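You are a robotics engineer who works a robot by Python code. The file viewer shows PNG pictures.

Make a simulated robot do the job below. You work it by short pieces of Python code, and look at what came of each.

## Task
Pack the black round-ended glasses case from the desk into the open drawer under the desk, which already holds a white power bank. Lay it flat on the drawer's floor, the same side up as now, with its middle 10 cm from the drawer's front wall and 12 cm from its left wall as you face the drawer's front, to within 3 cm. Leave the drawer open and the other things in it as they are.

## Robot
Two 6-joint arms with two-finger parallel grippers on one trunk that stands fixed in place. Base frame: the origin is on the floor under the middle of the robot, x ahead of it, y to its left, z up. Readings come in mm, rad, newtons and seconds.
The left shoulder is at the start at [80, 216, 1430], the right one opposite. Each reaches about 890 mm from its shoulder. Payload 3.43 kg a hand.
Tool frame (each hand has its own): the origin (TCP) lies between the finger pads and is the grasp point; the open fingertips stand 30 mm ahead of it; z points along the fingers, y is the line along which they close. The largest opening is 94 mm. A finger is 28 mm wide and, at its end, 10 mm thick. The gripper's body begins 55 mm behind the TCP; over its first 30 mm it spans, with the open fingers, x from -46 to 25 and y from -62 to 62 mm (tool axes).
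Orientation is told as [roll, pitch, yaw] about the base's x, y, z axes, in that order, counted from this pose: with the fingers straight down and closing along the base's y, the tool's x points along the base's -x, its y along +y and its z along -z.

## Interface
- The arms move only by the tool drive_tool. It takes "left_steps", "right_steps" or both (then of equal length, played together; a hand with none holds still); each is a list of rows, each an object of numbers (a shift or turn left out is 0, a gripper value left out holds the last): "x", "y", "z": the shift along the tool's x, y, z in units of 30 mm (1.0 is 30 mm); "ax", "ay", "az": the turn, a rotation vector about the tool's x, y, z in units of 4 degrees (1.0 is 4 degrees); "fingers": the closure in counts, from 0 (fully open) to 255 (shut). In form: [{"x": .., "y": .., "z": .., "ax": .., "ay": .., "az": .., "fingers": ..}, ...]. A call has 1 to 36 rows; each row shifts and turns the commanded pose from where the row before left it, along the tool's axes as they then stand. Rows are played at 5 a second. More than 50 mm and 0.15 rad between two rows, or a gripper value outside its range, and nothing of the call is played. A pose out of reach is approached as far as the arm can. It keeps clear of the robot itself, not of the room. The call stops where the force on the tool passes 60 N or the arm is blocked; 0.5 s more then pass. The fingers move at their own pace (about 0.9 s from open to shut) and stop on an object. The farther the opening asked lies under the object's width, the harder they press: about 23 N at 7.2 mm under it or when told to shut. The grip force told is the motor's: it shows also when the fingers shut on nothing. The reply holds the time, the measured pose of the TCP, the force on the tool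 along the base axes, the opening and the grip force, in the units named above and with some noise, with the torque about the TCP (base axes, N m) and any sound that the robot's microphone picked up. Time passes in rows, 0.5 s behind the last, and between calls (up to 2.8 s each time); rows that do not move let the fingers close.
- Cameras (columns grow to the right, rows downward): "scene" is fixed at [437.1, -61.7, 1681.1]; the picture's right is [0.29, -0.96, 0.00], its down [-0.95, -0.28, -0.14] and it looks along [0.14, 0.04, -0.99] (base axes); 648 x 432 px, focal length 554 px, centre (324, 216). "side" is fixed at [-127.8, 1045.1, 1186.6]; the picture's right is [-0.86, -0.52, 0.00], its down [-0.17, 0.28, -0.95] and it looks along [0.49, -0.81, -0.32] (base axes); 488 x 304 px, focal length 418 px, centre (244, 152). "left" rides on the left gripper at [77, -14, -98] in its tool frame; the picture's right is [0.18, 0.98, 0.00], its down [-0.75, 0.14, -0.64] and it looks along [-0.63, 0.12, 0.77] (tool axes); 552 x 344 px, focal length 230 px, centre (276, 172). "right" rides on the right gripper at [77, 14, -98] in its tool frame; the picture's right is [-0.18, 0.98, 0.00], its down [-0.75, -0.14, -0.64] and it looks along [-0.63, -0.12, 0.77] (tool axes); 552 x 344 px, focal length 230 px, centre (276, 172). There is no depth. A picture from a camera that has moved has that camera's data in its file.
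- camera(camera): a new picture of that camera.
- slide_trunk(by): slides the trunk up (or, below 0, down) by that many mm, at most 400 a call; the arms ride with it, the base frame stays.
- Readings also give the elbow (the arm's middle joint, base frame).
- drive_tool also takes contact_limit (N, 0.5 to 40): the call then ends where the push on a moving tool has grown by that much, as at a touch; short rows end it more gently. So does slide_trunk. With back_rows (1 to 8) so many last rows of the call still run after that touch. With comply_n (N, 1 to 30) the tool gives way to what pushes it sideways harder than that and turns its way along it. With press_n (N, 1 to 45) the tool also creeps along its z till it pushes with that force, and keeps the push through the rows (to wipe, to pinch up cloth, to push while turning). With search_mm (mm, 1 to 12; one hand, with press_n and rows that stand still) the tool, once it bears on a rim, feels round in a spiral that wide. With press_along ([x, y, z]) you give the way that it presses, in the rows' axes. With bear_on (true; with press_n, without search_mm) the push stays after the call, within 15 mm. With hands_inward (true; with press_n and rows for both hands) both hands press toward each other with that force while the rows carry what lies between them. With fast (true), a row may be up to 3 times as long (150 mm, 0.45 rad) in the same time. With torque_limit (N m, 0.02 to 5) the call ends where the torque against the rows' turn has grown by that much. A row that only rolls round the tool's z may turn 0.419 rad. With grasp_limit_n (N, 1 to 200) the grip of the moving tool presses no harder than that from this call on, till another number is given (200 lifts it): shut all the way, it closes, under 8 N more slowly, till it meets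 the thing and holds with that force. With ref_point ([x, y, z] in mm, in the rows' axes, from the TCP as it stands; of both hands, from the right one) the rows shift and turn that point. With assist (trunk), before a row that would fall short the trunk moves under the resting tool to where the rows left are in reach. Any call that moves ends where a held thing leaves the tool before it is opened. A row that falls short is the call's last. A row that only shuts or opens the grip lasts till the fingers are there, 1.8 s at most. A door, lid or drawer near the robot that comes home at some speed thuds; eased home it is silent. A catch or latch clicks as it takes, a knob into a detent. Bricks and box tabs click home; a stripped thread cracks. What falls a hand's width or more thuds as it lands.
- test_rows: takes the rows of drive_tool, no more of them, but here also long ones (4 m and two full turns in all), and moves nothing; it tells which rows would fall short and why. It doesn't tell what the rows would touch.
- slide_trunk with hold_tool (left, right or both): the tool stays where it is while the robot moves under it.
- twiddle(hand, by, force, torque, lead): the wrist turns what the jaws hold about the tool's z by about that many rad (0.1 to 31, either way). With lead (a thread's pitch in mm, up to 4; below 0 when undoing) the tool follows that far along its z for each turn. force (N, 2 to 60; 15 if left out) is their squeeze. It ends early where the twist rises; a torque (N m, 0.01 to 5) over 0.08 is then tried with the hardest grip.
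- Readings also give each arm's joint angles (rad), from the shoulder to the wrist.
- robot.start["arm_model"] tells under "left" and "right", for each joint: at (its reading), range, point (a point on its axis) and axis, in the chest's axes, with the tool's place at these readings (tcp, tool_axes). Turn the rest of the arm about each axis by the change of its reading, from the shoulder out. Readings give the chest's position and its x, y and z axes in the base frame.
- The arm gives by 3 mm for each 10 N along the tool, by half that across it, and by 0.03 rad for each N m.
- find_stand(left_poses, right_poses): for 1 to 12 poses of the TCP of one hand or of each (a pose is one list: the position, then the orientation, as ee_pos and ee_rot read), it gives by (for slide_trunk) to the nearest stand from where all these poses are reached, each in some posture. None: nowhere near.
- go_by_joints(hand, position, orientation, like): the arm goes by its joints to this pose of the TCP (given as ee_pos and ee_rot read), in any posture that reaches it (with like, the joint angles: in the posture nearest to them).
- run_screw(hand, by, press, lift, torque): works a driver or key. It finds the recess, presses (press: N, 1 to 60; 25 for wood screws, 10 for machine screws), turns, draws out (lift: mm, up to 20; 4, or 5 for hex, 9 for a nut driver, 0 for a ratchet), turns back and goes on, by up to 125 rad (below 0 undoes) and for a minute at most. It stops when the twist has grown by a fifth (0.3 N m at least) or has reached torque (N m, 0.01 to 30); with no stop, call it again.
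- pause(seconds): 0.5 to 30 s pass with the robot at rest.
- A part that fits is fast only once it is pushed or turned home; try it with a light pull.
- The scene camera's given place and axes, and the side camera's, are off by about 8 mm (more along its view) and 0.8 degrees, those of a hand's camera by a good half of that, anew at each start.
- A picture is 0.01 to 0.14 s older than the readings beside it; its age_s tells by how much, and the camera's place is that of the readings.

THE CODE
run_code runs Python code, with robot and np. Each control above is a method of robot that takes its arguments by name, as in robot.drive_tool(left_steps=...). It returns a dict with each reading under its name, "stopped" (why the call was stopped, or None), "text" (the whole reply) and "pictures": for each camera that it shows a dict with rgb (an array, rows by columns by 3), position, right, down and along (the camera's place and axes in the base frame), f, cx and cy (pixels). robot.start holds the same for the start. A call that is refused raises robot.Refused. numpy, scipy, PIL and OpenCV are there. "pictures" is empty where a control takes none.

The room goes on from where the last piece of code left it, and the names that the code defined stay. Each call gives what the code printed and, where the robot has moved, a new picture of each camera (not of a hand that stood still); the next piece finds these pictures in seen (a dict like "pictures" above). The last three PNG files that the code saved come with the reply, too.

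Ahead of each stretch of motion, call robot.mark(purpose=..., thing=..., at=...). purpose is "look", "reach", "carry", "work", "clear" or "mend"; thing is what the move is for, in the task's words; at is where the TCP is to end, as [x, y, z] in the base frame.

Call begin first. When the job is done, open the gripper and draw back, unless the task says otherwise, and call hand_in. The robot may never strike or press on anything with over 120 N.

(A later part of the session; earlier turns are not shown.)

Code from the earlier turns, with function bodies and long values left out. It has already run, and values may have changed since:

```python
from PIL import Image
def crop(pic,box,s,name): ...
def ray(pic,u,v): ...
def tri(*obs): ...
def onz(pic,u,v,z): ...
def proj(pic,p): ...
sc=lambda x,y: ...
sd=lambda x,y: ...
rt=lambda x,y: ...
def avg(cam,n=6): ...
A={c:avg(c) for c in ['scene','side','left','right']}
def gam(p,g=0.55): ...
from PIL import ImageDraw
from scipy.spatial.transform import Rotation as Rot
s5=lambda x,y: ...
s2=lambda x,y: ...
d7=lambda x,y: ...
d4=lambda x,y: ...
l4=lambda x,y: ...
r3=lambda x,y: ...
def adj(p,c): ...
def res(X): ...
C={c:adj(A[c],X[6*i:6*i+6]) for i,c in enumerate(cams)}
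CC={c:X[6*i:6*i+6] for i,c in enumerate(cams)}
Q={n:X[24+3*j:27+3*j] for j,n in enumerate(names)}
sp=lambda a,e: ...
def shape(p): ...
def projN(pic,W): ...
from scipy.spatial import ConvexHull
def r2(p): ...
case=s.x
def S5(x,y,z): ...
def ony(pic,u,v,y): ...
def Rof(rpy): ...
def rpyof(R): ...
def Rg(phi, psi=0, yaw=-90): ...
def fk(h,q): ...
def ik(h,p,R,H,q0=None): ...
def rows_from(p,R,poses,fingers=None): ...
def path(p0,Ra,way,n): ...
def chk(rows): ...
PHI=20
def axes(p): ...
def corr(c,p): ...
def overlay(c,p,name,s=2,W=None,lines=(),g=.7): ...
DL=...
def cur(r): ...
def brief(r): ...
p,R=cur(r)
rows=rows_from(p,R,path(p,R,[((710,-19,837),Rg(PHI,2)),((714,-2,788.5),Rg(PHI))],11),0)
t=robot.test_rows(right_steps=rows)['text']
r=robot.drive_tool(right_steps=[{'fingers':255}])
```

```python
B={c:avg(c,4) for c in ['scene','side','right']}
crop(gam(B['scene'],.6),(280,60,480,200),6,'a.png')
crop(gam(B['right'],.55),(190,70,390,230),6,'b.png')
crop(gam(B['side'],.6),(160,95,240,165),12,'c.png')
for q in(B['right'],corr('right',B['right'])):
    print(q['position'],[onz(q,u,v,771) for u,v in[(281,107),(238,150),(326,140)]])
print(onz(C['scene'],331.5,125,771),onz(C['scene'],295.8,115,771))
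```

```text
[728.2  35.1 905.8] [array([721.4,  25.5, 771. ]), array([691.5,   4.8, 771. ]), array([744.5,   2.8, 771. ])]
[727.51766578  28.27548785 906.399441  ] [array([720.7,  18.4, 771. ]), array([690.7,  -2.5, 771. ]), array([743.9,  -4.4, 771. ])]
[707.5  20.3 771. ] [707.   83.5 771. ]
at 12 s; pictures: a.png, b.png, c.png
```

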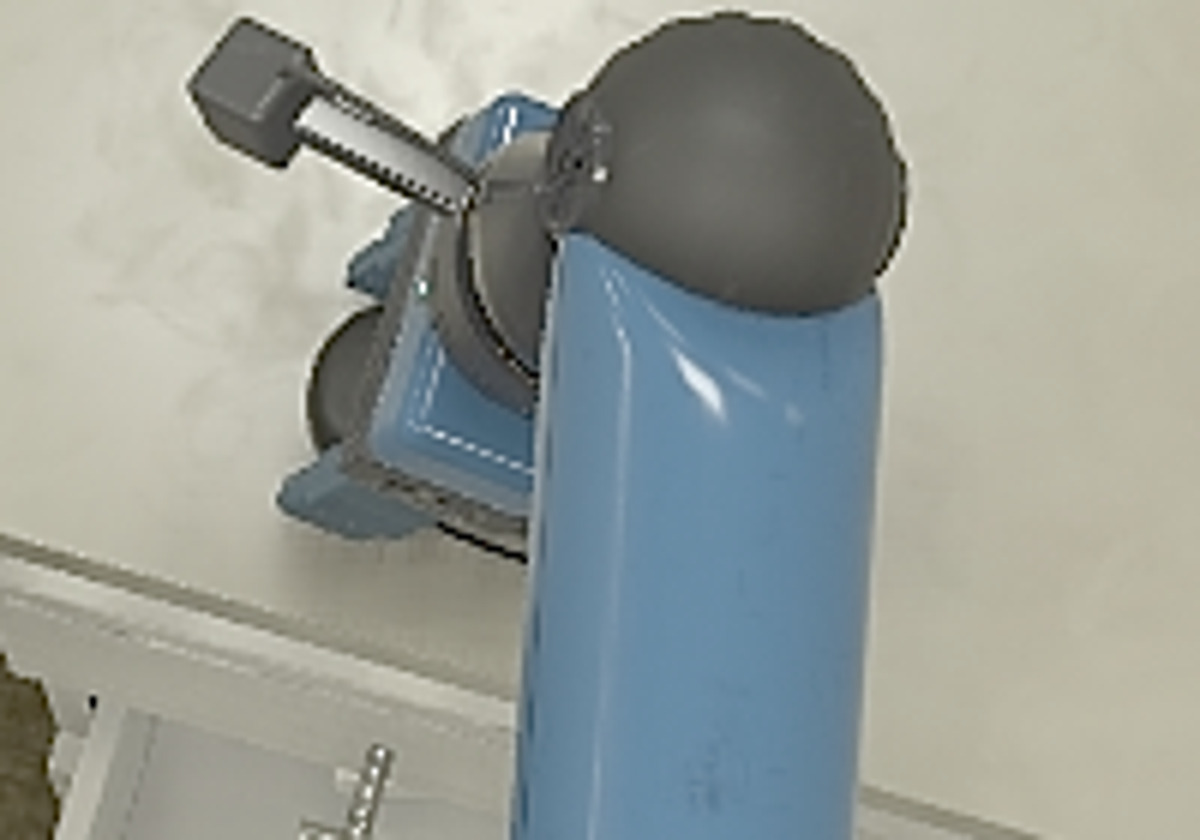

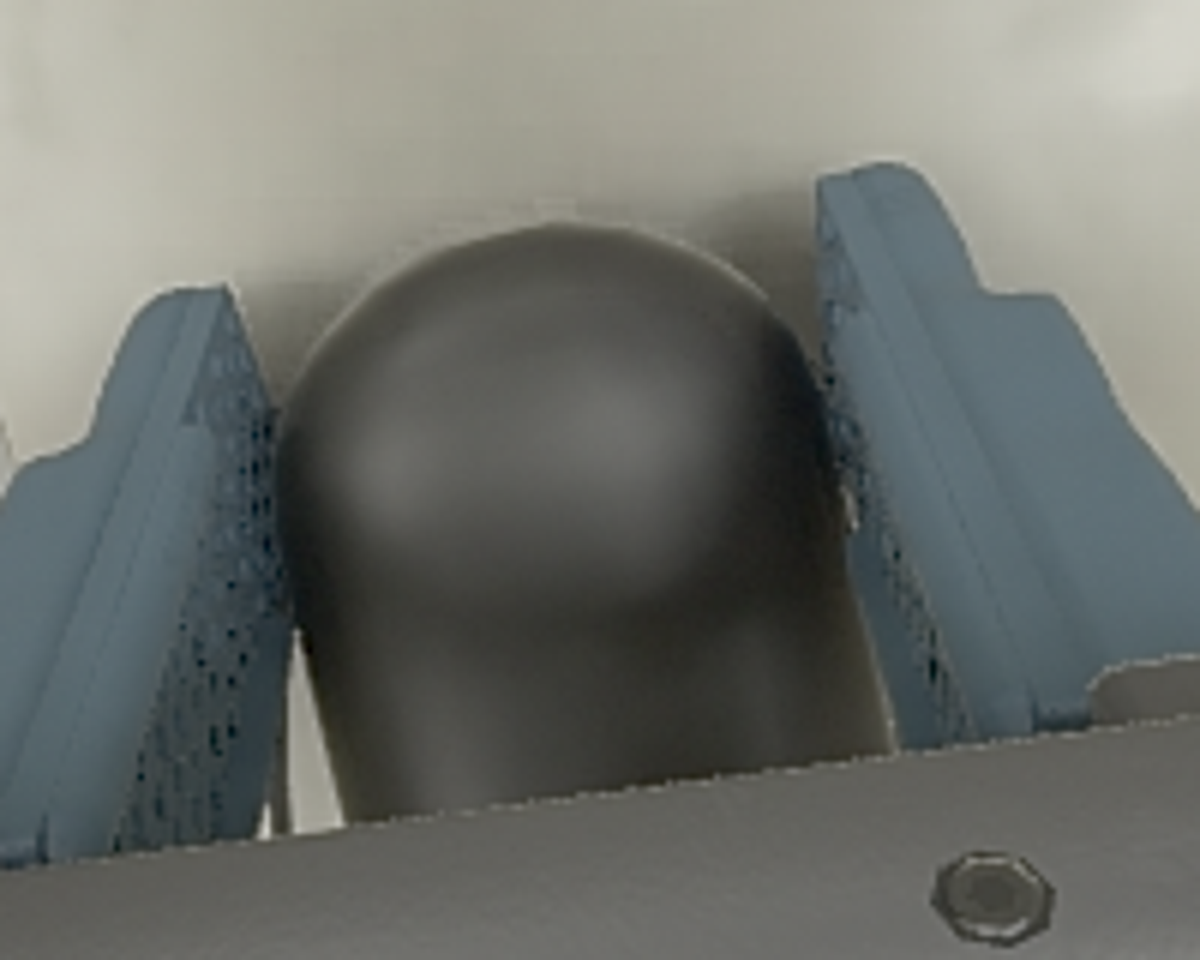

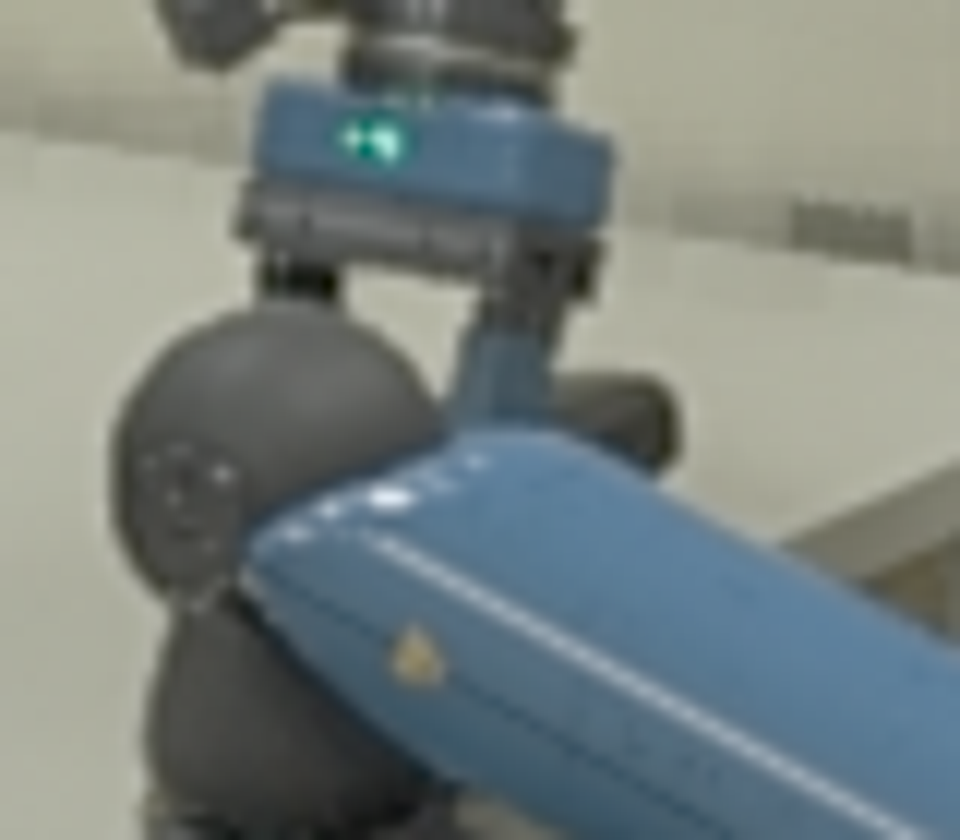

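```python
case2=case.copy();case2[0]+=1.5;case2[1]-=63
overlay('right',B['right'],'a.png',W=shape(case2))
overlay('side',B['side'],'b.png',s=10,W=shape(case2));Image.open('b.png').crop((1600,950,2400,1650)).save('b.png')
overlay('scene',B['scene'],'c.png',s=6,W=shape(case2));Image.open('c.png').crop((280*6,60*6,480*6,200*6)).save('c.png')
print('strap',onz(C['scene'],280+520/6,60+553/6,770))
```

```text
strap [679.5 -49.8 770. ]
at 12 s; pictures: a.png, b.png, c.png
```

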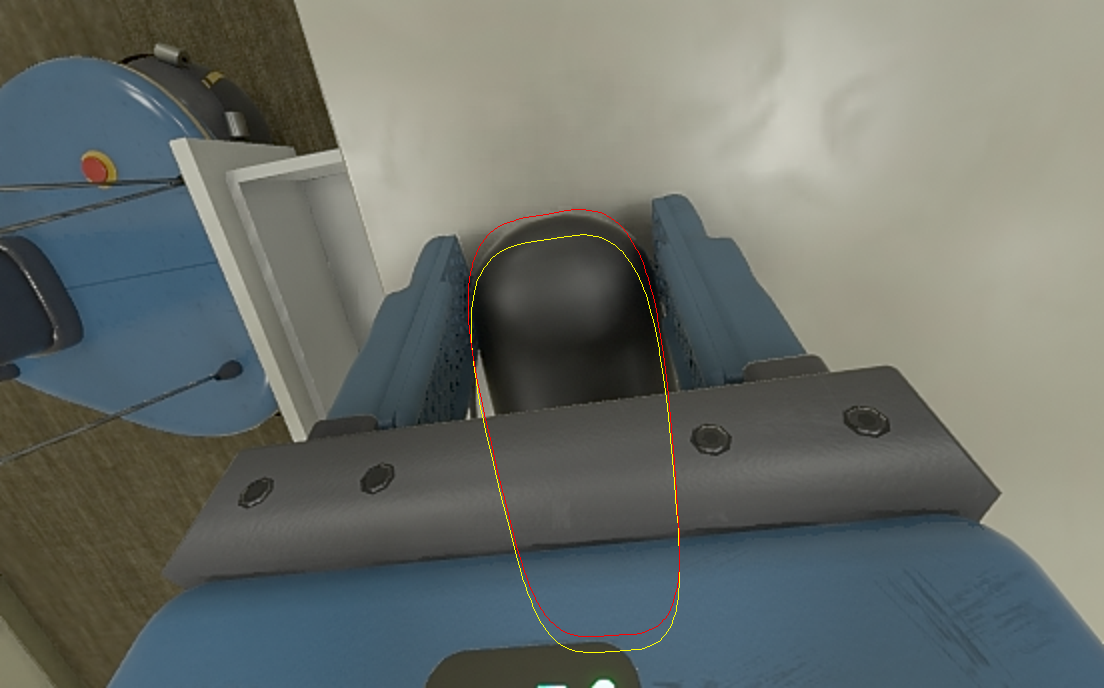

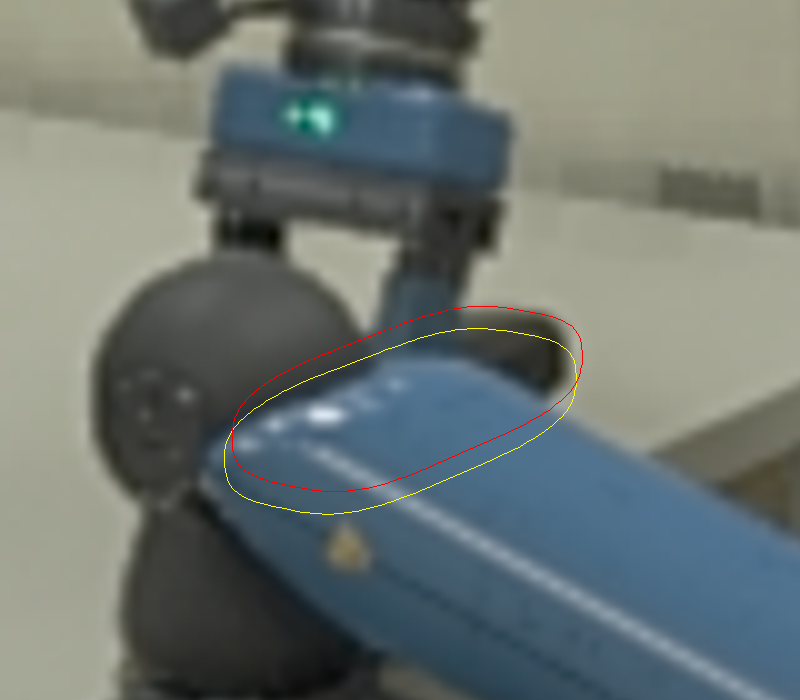

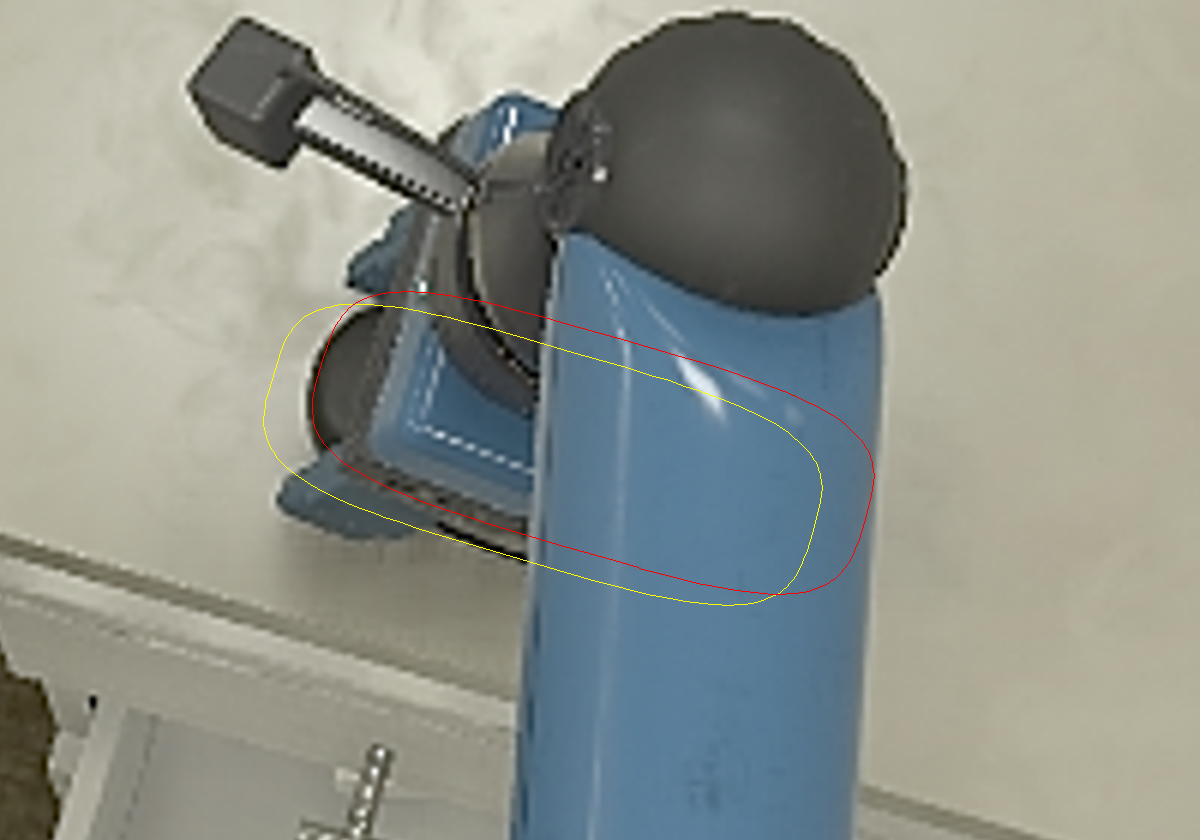

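```python
p,R=cur(r)
rows=[{'fingers':0}]+rows_from(p,R,path(p,R,[((718,-66,787.5),R)],6),0)
t=robot.test_rows(right_steps=rows)['text'];print(t)
if 'every row' in t:
    robot.mark(purpose='mend',thing='black glasses case',at=[718,-66,787.5])
    r=robot.drive_tool(right_steps=rows);brief(r)
    case2[0]=719
    q=robot.camera(camera='right')['pictures']['right'];overlay('right',q,'a.png',W=shape(case2))
```

```text
every row is in reach
None
time: 14.6
left_ee_pos: [531.7, 257.8, 676.0]
left_force: [1.8, -0.2, 0.4]
right_ee_pos: [717.6, -64.8, 787.9]
right_ee_rot: [0.007, 0.348, -1.563]
right_force: [0.1, 0.7, 0.0]
right_moment: [-0.01, 0.0, 0.0]
right_gripper_width: 94.0
right_grip_force: 0.1
right_joint angles: [-0.126, 0.984, 0.0, 0.733, 0.346, -1.663, 1.733]
right_elbow: [399.1, -175.2, 973.1]
right joints allow a turn about the tool's z of: [1.222, -4.712]
trunk travel left (down, up): [-472.0, 368.0]
chest position: [0.4, -0.1, 1140.8]
at 15 s; pictures: scene, right, side, a.png
```

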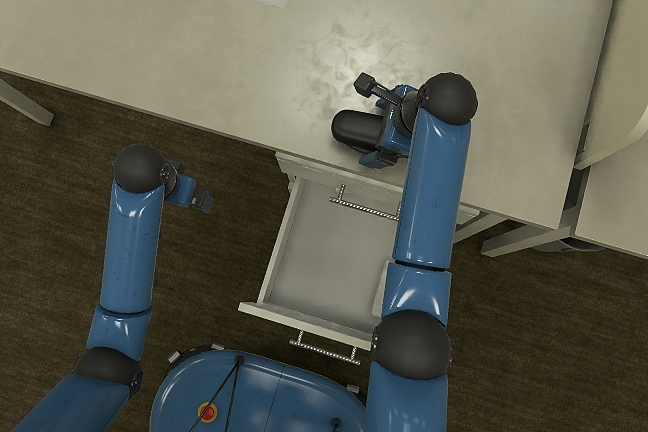

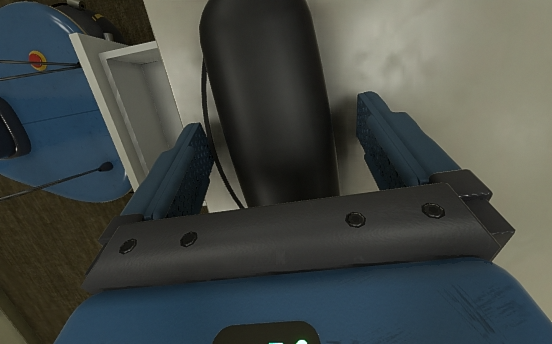

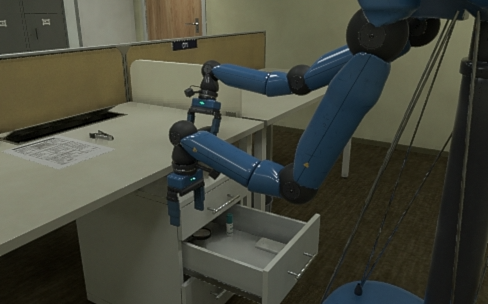

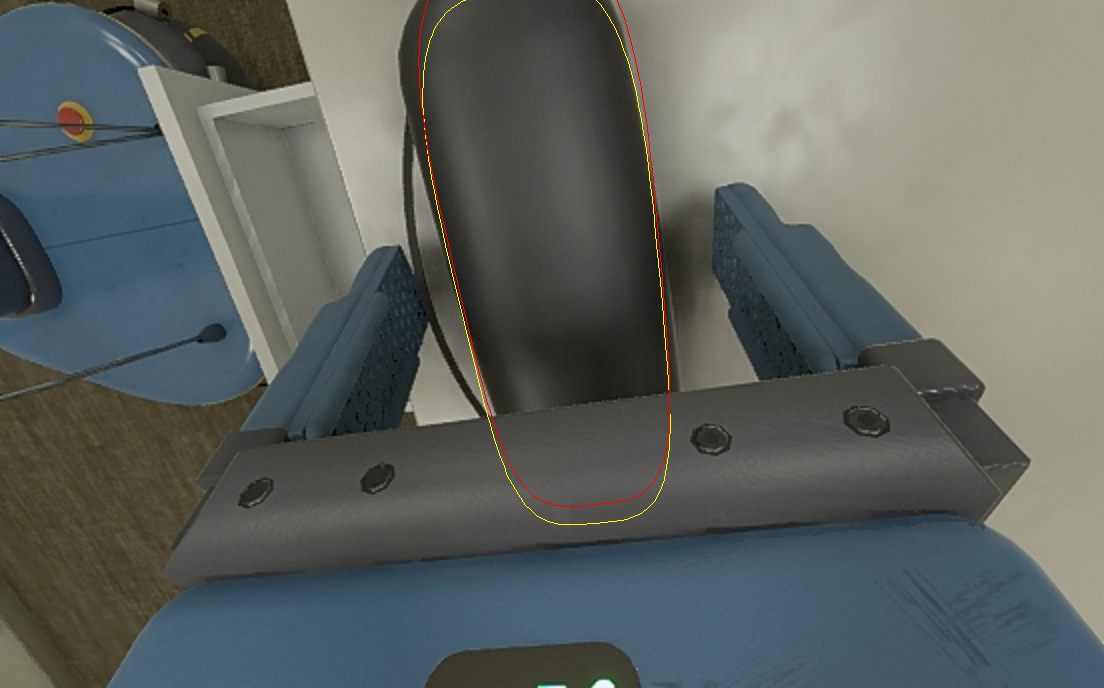

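```python
r=robot.drive_tool(right_steps=[{'fingers':255}]);brief(r)
G=dict(r)
```

```text
None
time: 16.7
left_ee_pos: [531.8, 257.7, 675.9]
left_force: [-0.3, 0.9, 0.6]
right_ee_pos: [717.2, -65.6, 790.0]
right_ee_rot: [0.004, 0.346, -1.565]
right_force: [-0.1, 0.3, -0.4]
right_mean force: [-0.03, -0.03, 0.02]
right_moment: [0.05, -0.01, -0.02]
right_gripper_width: 69.7
right_grip_force: 23.2
right_joint angles: [-0.126, 0.984, 0.0, 0.737, 0.346, -1.669, 1.735]
right_elbow: [399.1, -175.2, 973.1]
right joints allow a turn about the tool's z of: [1.222, -4.712]
trunk travel left (down, up): [-472.0, 368.0]
chest position: [0.5, -0.1, 1140.8]
at 17 s; pictures: scene, right, side
```

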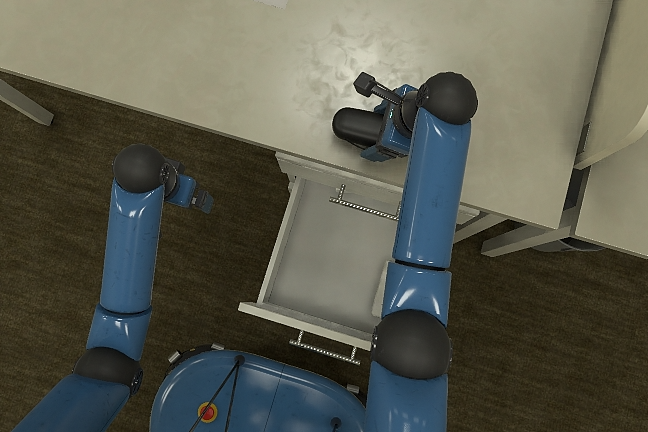

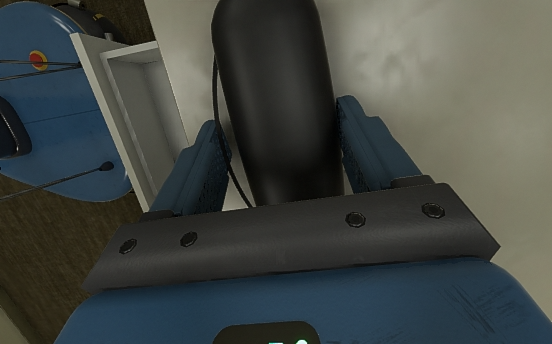

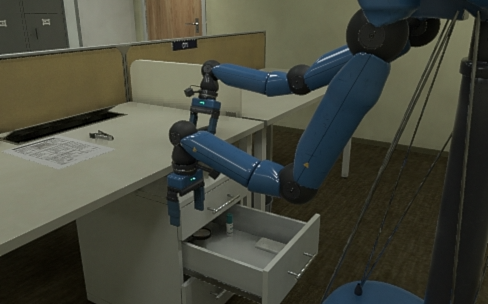

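```python
picG=dict(seen['right'])
p,R=cur(r);RG=R.copy()
def Rp(psi):return Rot.from_euler('y',-psi,degrees=True).as_matrix()@RG
rows=rows_from(p,R,path(p,R,[((708,-65,826),Rp(2))],4))
way=[((708,-65,826),Rp(2)),((650,-60,830),Rp(9)),((575,-55,812),Rp(13)),((515,-50,745),Rp(10)),((482,-47,640),Rp(3)),((473,-45.5,505),Rp(0))]
print(robot.test_rows(right_steps=rows_from(p,R,way))['text'])
for pp,RR in way:print(pp,ik('right',np.array(pp),RR,1140))
robot.mark(purpose='carry',thing='black glasses case',at=[473,-45.5,352])
r=robot.drive_tool(right_steps=rows);brief(r)
```

```text
every row is in reach
(708, -65, 826) (array([-0.13,  0.93,  0.  ,  0.96,  0.35, -1.79,  1.78]), 0.0)
(650, -60, 830) (array([-0.16,  0.68,  0.  ,  1.45,  0.34, -1.9 ,  1.84]), 0.0)
(575, -55, 812) (array([-0.2 ,  0.45,  0.  ,  1.8 ,  0.32, -1.94,  1.89]), 0.0)
(515, -50, 745) (array([-0.23,  0.25,  0.  ,  1.88,  0.31, -1.86,  1.9 ]), 0.0)
(482, -47, 640) (array([-0.25,  0.14,  0.  ,  1.69,  0.32, -1.68,  1.87]), 0.0)
(473, -45.5, 505) (array([-0.25,  0.17,  0.  ,  1.22,  0.35, -1.32,  1.74]), 0.0)
None
time: 18.0
left_ee_pos: [531.8, 257.7, 675.9]
left_force: [-0.2, -0.1, -0.4]
right_ee_pos: [707.3, -65.7, 826.2]
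right_ee_rot: [0.033, 0.346, -1.556]
right_force: [-1.0, 0.2, -0.7]
right_moment: [0.0, 0.02, 0.0]
right_gripper_width: 69.7
right_grip_force: 23.4
right_joint angles: [-0.129, 0.932, 0.0, 0.955, 0.347, -1.798, 1.784]
right_elbow: [390.9, -174.1, 953.0]
right joints allow a turn about the tool's z of: [1.222, -4.712]
trunk travel left (down, up): [-472.0, 368.0]
chest position: [0.6, -0.1, 1140.8]
at 18 s; pictures: scene, right, side
```

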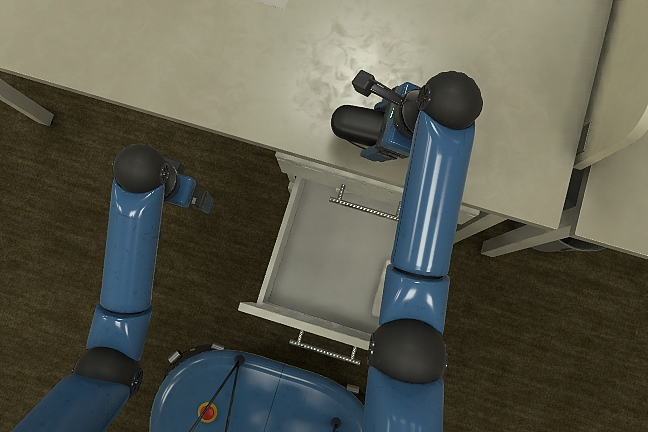

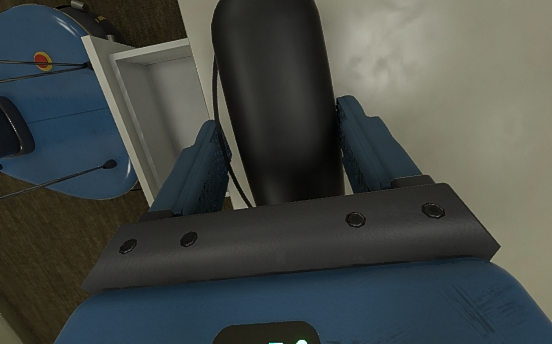

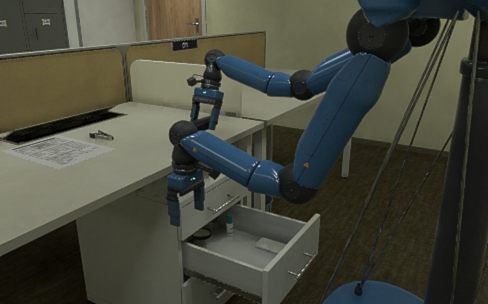

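```python
p,R=cur(r)
rows=rows_from(p,R,path(p,R,way[1:],20))
t=robot.test_rows(right_steps=rows)['text'];print(chk(rows),t)
if 'every row' in t:
    r=robot.drive_tool(right_steps=rows);brief(r)
    q=robot.camera(camera='right')['pictures']['right'];overlay('right',q,'a.png',lines=DL[:2])
```

```text
(np.float64(31.34017344610284), np.float64(0.045226757994734613)) every row is in reach
None
time: 22.2
left_ee_pos: [531.7, 257.8, 676.0]
left_force: [-0.1, 0.0, 1.1]
right_ee_pos: [474.9, -43.9, 504.1]
right_ee_rot: [0.014, 0.35, -1.561]
right_force: [0.4, 0.3, -1.6]
right_moment: [0.0, 0.0, -0.03]
right_gripper_width: 69.7
right_grip_force: 22.7
right_joint angles: [-0.251, 0.176, 0.0, 1.21, 0.349, -1.302, 1.735]
right_elbow: [177.4, -190.4, 791.1]
right joints allow a turn about the tool's z of: [1.222, -4.712]
trunk travel left (down, up): [-472.0, 368.0]
chest position: [0.4, -0.1, 1140.8]
at 22 s; pictures: scene, right, side, a.png
```

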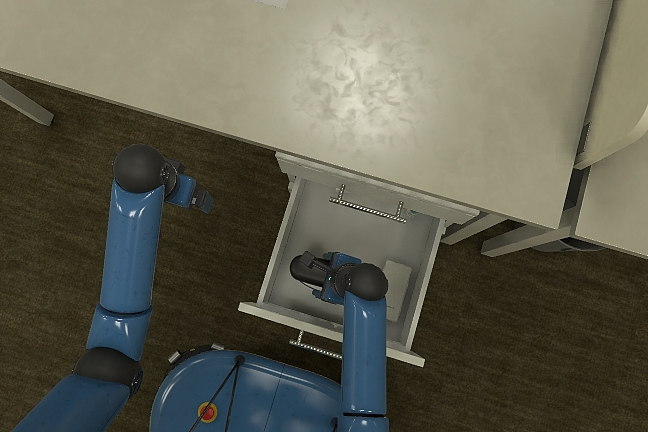

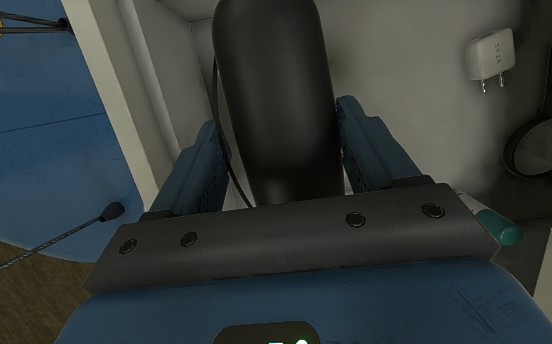

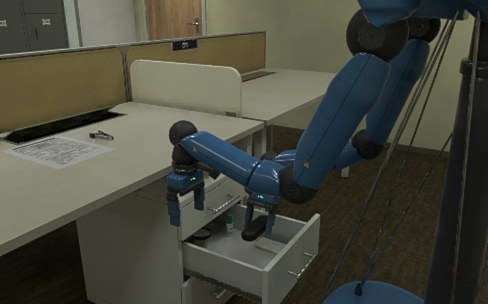

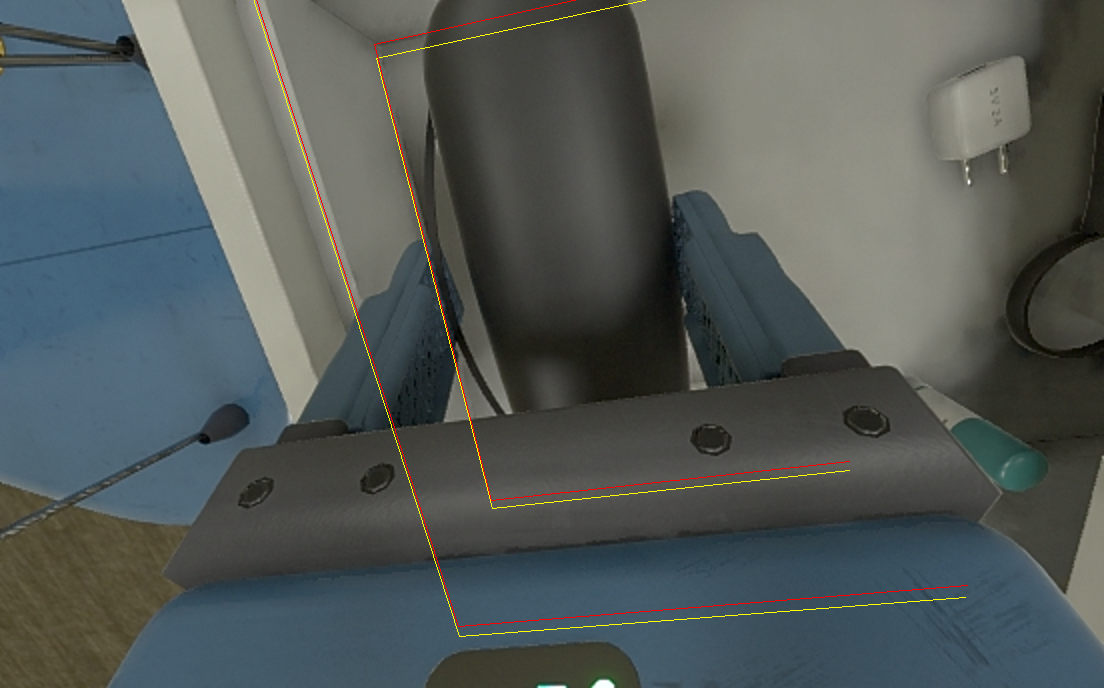

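```python
r=robot.slide_trunk(by=-130);brief(r)
if r['stopped'] is None:
    p,R=cur(r)
    rows=rows_from(p,R,[(p+(np.array([474.5,-45,342])-p)*k/8,R) for k in range(1,9)])
    t=robot.test_rows(right_steps=rows)['text'];print(t)
    if 'every row' in t:
        r=robot.drive_tool(right_steps=rows,contact_limit=3.5);brief(r)
```

```text
None
time: 24.4
left_ee_pos: [529.6, 258.4, 547.0]
left_force: [-0.4, -0.3, -0.1]
right_ee_pos: [474.3, -44.6, 374.2]
right_ee_rot: [0.014, 0.35, -1.561]
right_force: [0.3, 0.4, -0.8]
right_moment: [0.02, -0.01, 0.03]
right_gripper_width: 69.7
right_grip_force: 22.4
right_joint angles: [-0.251, 0.178, 0.0, 1.211, 0.347, -1.306, 1.735]
right_elbow: [176.6, -191.7, 659.1]
trunk travel left (down, up): [-342.0, 498.0]
chest position: [-0.4, 0.4, 1009.4]
every row is in reach
stopped in row 8 (right hand): the force on the tool changed by as much as was asked; the commanded pose now lies on the row's line, as far along as the tool got
time: 26.5
left_ee_pos: [529.8, 258.5, 546.7]
left_force: [-0.9, -1.0, -1.0]
right_ee_pos: [476.1, -45.2, 350.9]
right_ee_rot: [0.014, 0.35, -1.561]
right_force: [0.2, 0.2, 0.1]
right_moment: [0.0, 0.0, 0.02]
right_gripper_width: 69.8
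right_grip_force: 22.5
right_joint angles: [-0.25, 0.206, 0.0, 1.094, 0.358, -1.222, 1.702]
right_elbow: [189.2, -186.0, 662.5]
right joints allow a turn about the tool's z of: [1.222, -4.712]
trunk travel left (down, up): [-342.0, 498.0]
chest position: [-0.3, 0.5, 1009.3]
stopped in row 8 (right hand): the force on the tool changed by as much as was asked; the commanded pose now lies on the row's line, as far along as the tool got
at 26 s; pictures: scene, right, left, side
```

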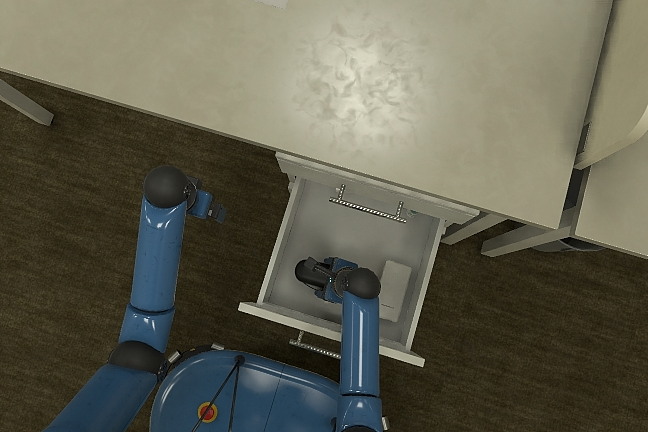

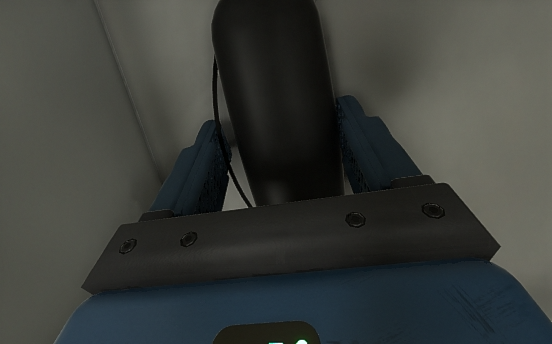

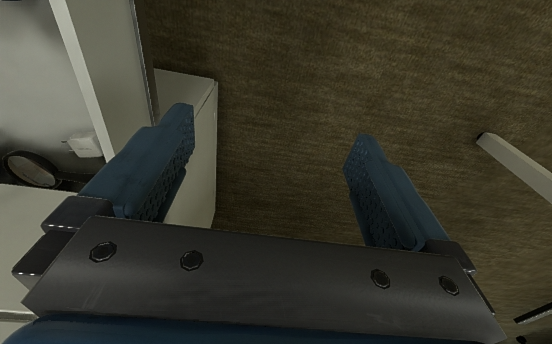

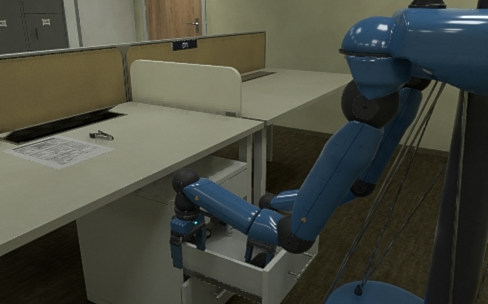

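```python
p,R=cur(r)
rows=[{'fingers':0}]+rows_from(p,R,path(p,R,[(p+[0,-12,70],R),((480,-150,570),R)],10),0)
t=robot.test_rows(right_steps=rows)['text'];print(t)
if 'every row' in t:
    robot.mark(purpose='clear',thing='black glasses case',at=[480,-150,570])
    r=robot.drive_tool(right_steps=rows);brief(r)
    F={c:avg(c,4) for c in['scene','side','right']}
    crop(gam(F['scene'],0.7),(225,140,465,380),5,'a.png')
    crop(gam(F['side'],0.6),(165,150,325,304),7,'b.png')
    overlay('right',F['right'],'c.png',lines=DL[:2])
```

```text
every row is in reach
None
time: 29.7
left_ee_pos: [529.7, 258.4, 546.6]
left_force: [0.1, -0.3, -0.5]
right_ee_pos: [481.1, -150.2, 569.5]
right_ee_rot: [0.008, 0.347, -1.561]
right_force: [0.0, 0.6, 0.6]
right_moment: [0.0, -0.01, -0.01]
right_gripper_width: 93.8
right_grip_force: 0.1
right_joint angles: [0.01, 0.162, 0.0, 1.852, 0.38, -1.986, 1.712]
right_elbow: [175.0, -214.0, 659.7]
right joints allow a turn about the tool's z of: [1.222, -4.712]
trunk travel left (down, up): [-342.0, 498.0]
chest position: [-0.2, 0.4, 1009.4]
at 30 s; pictures: scene, right, side, a.png, b.png, c.png
```

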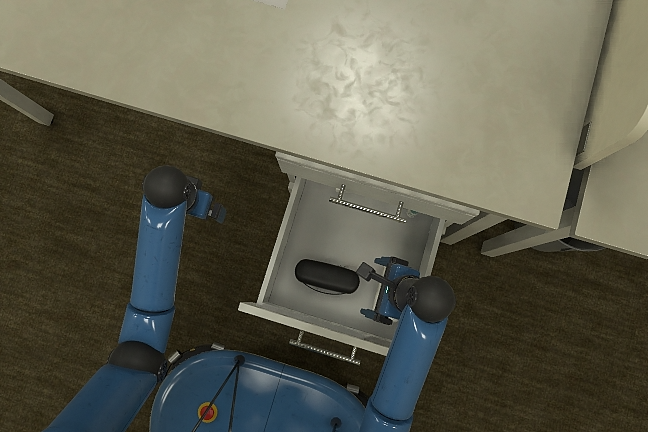

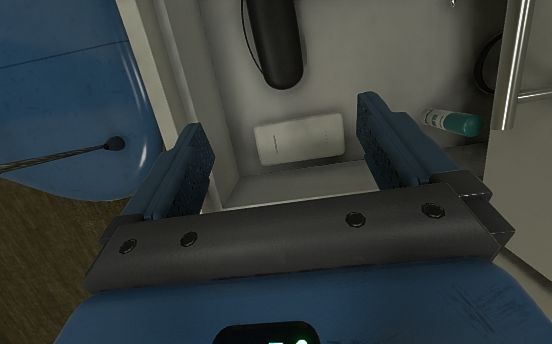

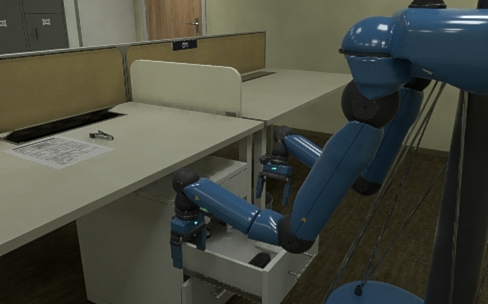

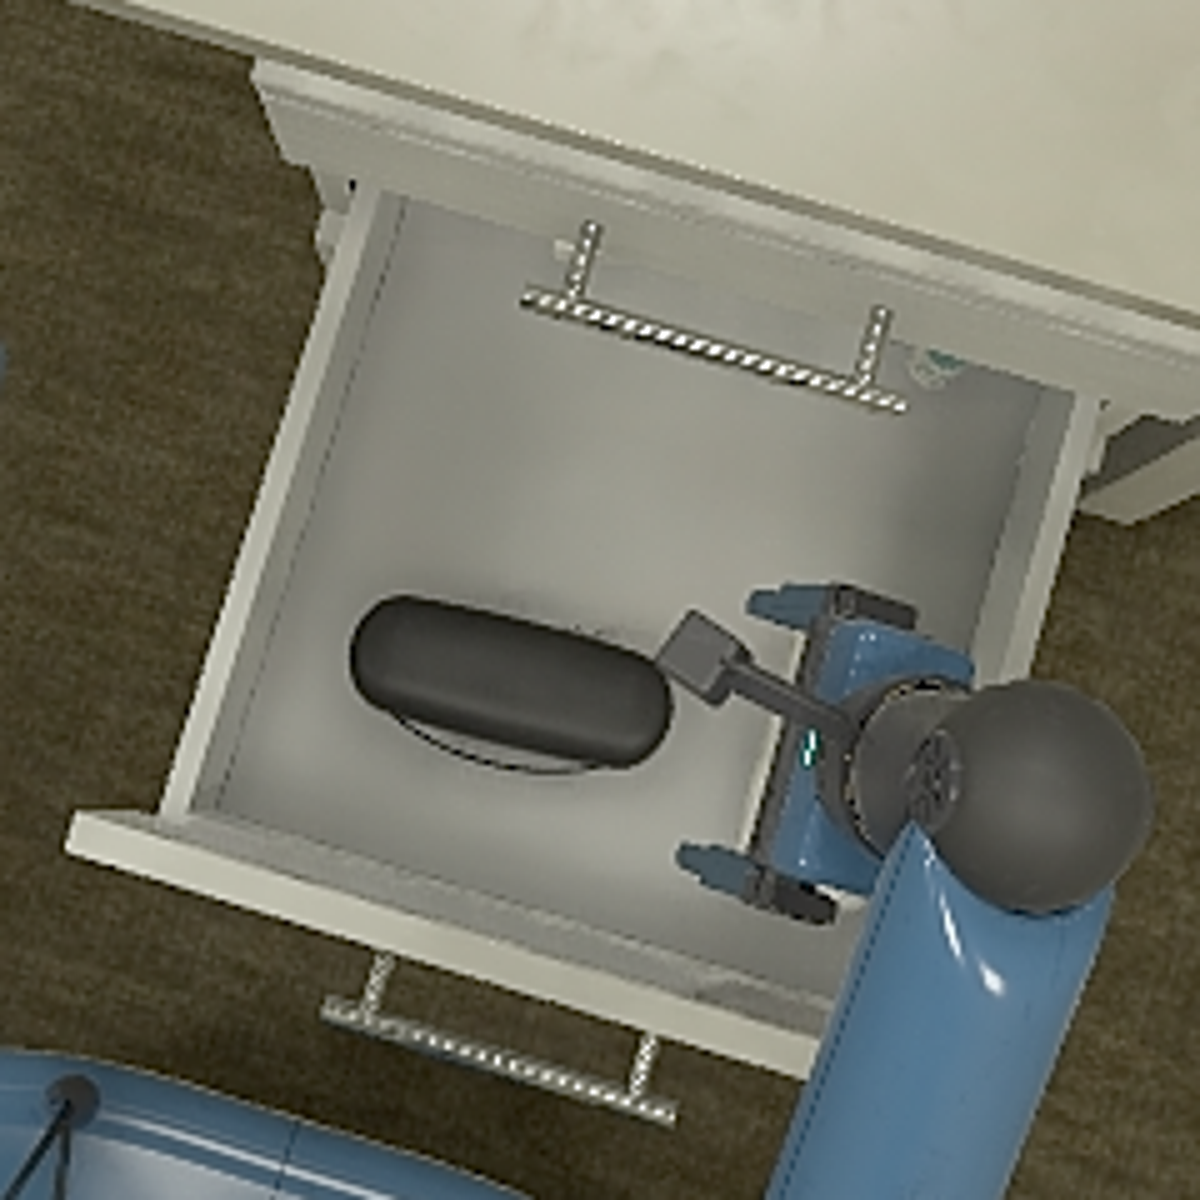

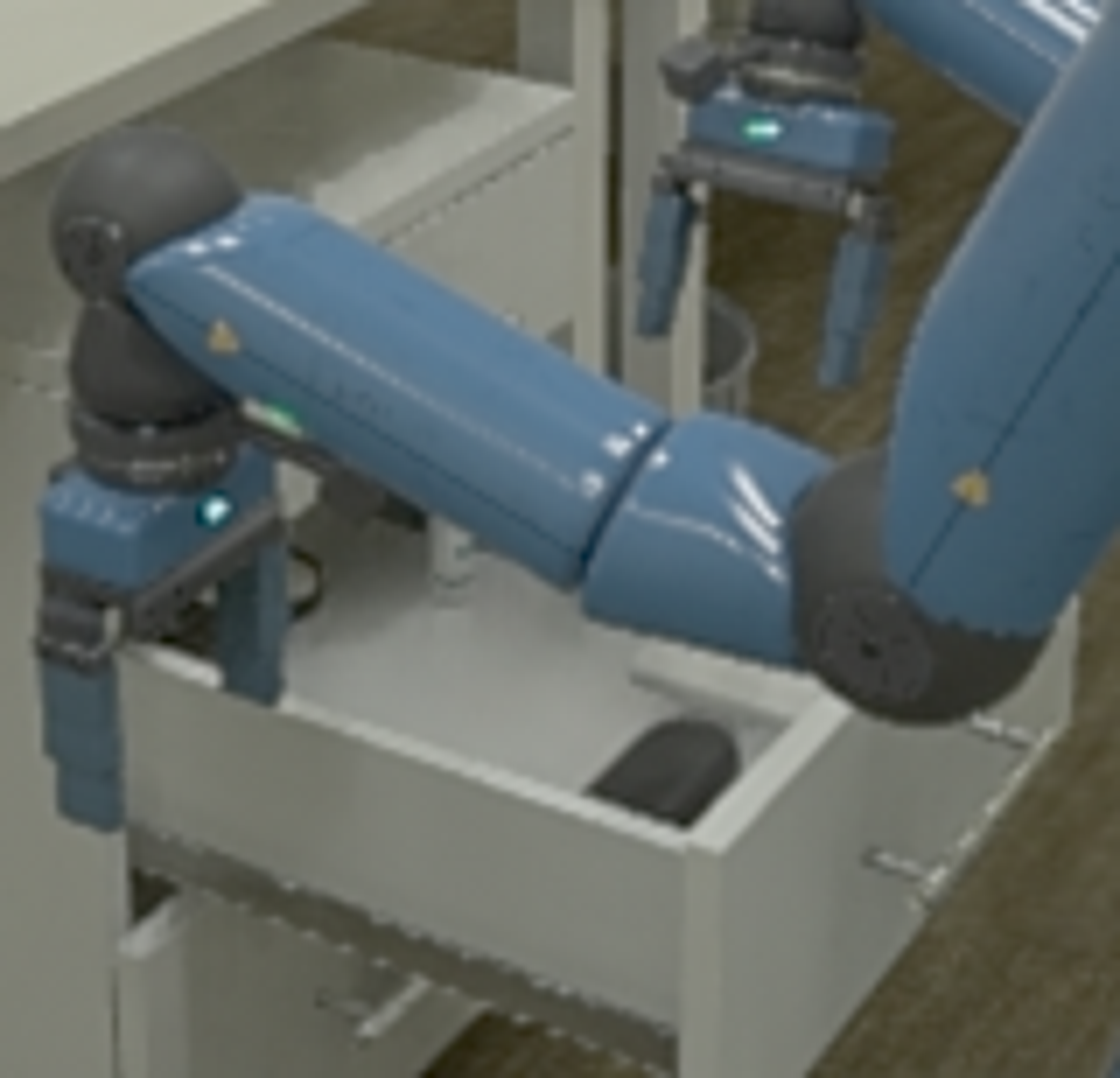

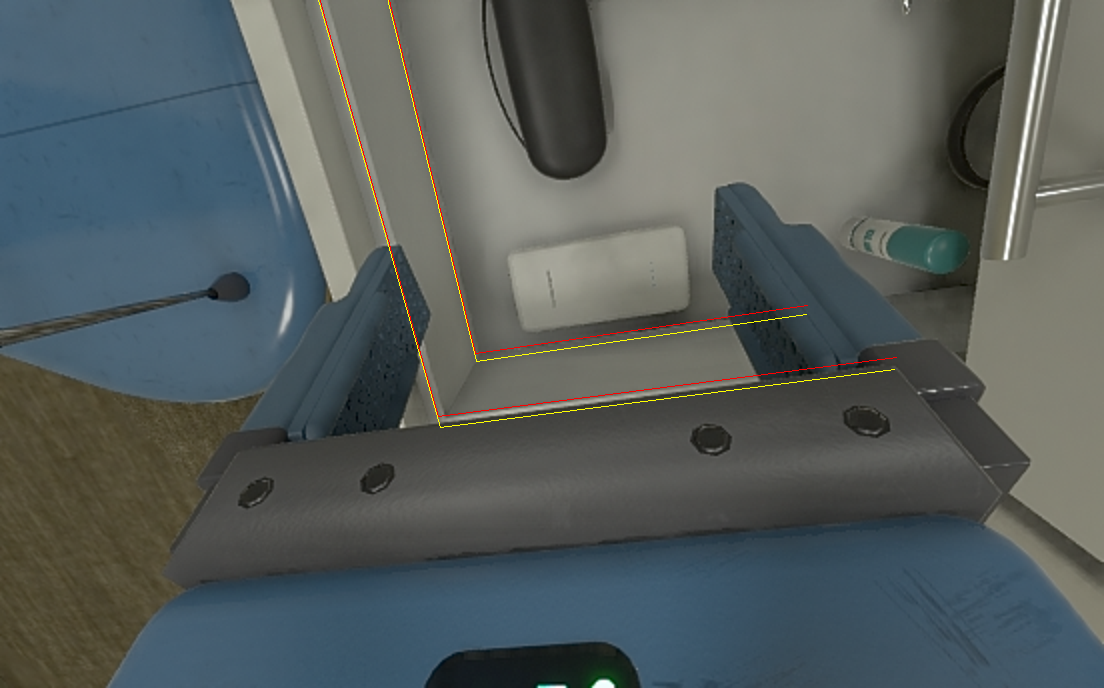

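```python
m=S5(511,682,331);a=S5(217,812,311);b=S5(404,202,311);c=S5(872,1006,311)
def dist(p,a,b):
    d=(b-a)[:2];d/=np.linalg.norm(d);e=(p-a)[:2];return abs(d[0]*e[1]-d[1]*e[0])
print(m,'front',dist(m,a,c),'left',dist(m,a,b))
q=corr('right',F['right']);print('power bank back corners',onz(q,343,112,325),onz(q,345,155,325),'start',Q['pbL'],Q['pbR'])
```

```text
[478.  -39.5 331. ] front 99.65755510073303 left 119.80004063695453
power bank back corners [ 565. -166.  325.] [ 563.5 -234.   325. ] start [ 558.66759088 -166.10290277  324.13887455] [ 561.40717121 -229.06477907  326.20714158]
at 30 s; pictures: none, as the robot has not moved
```

Request:
hand_in()

```text
Handed in.
```

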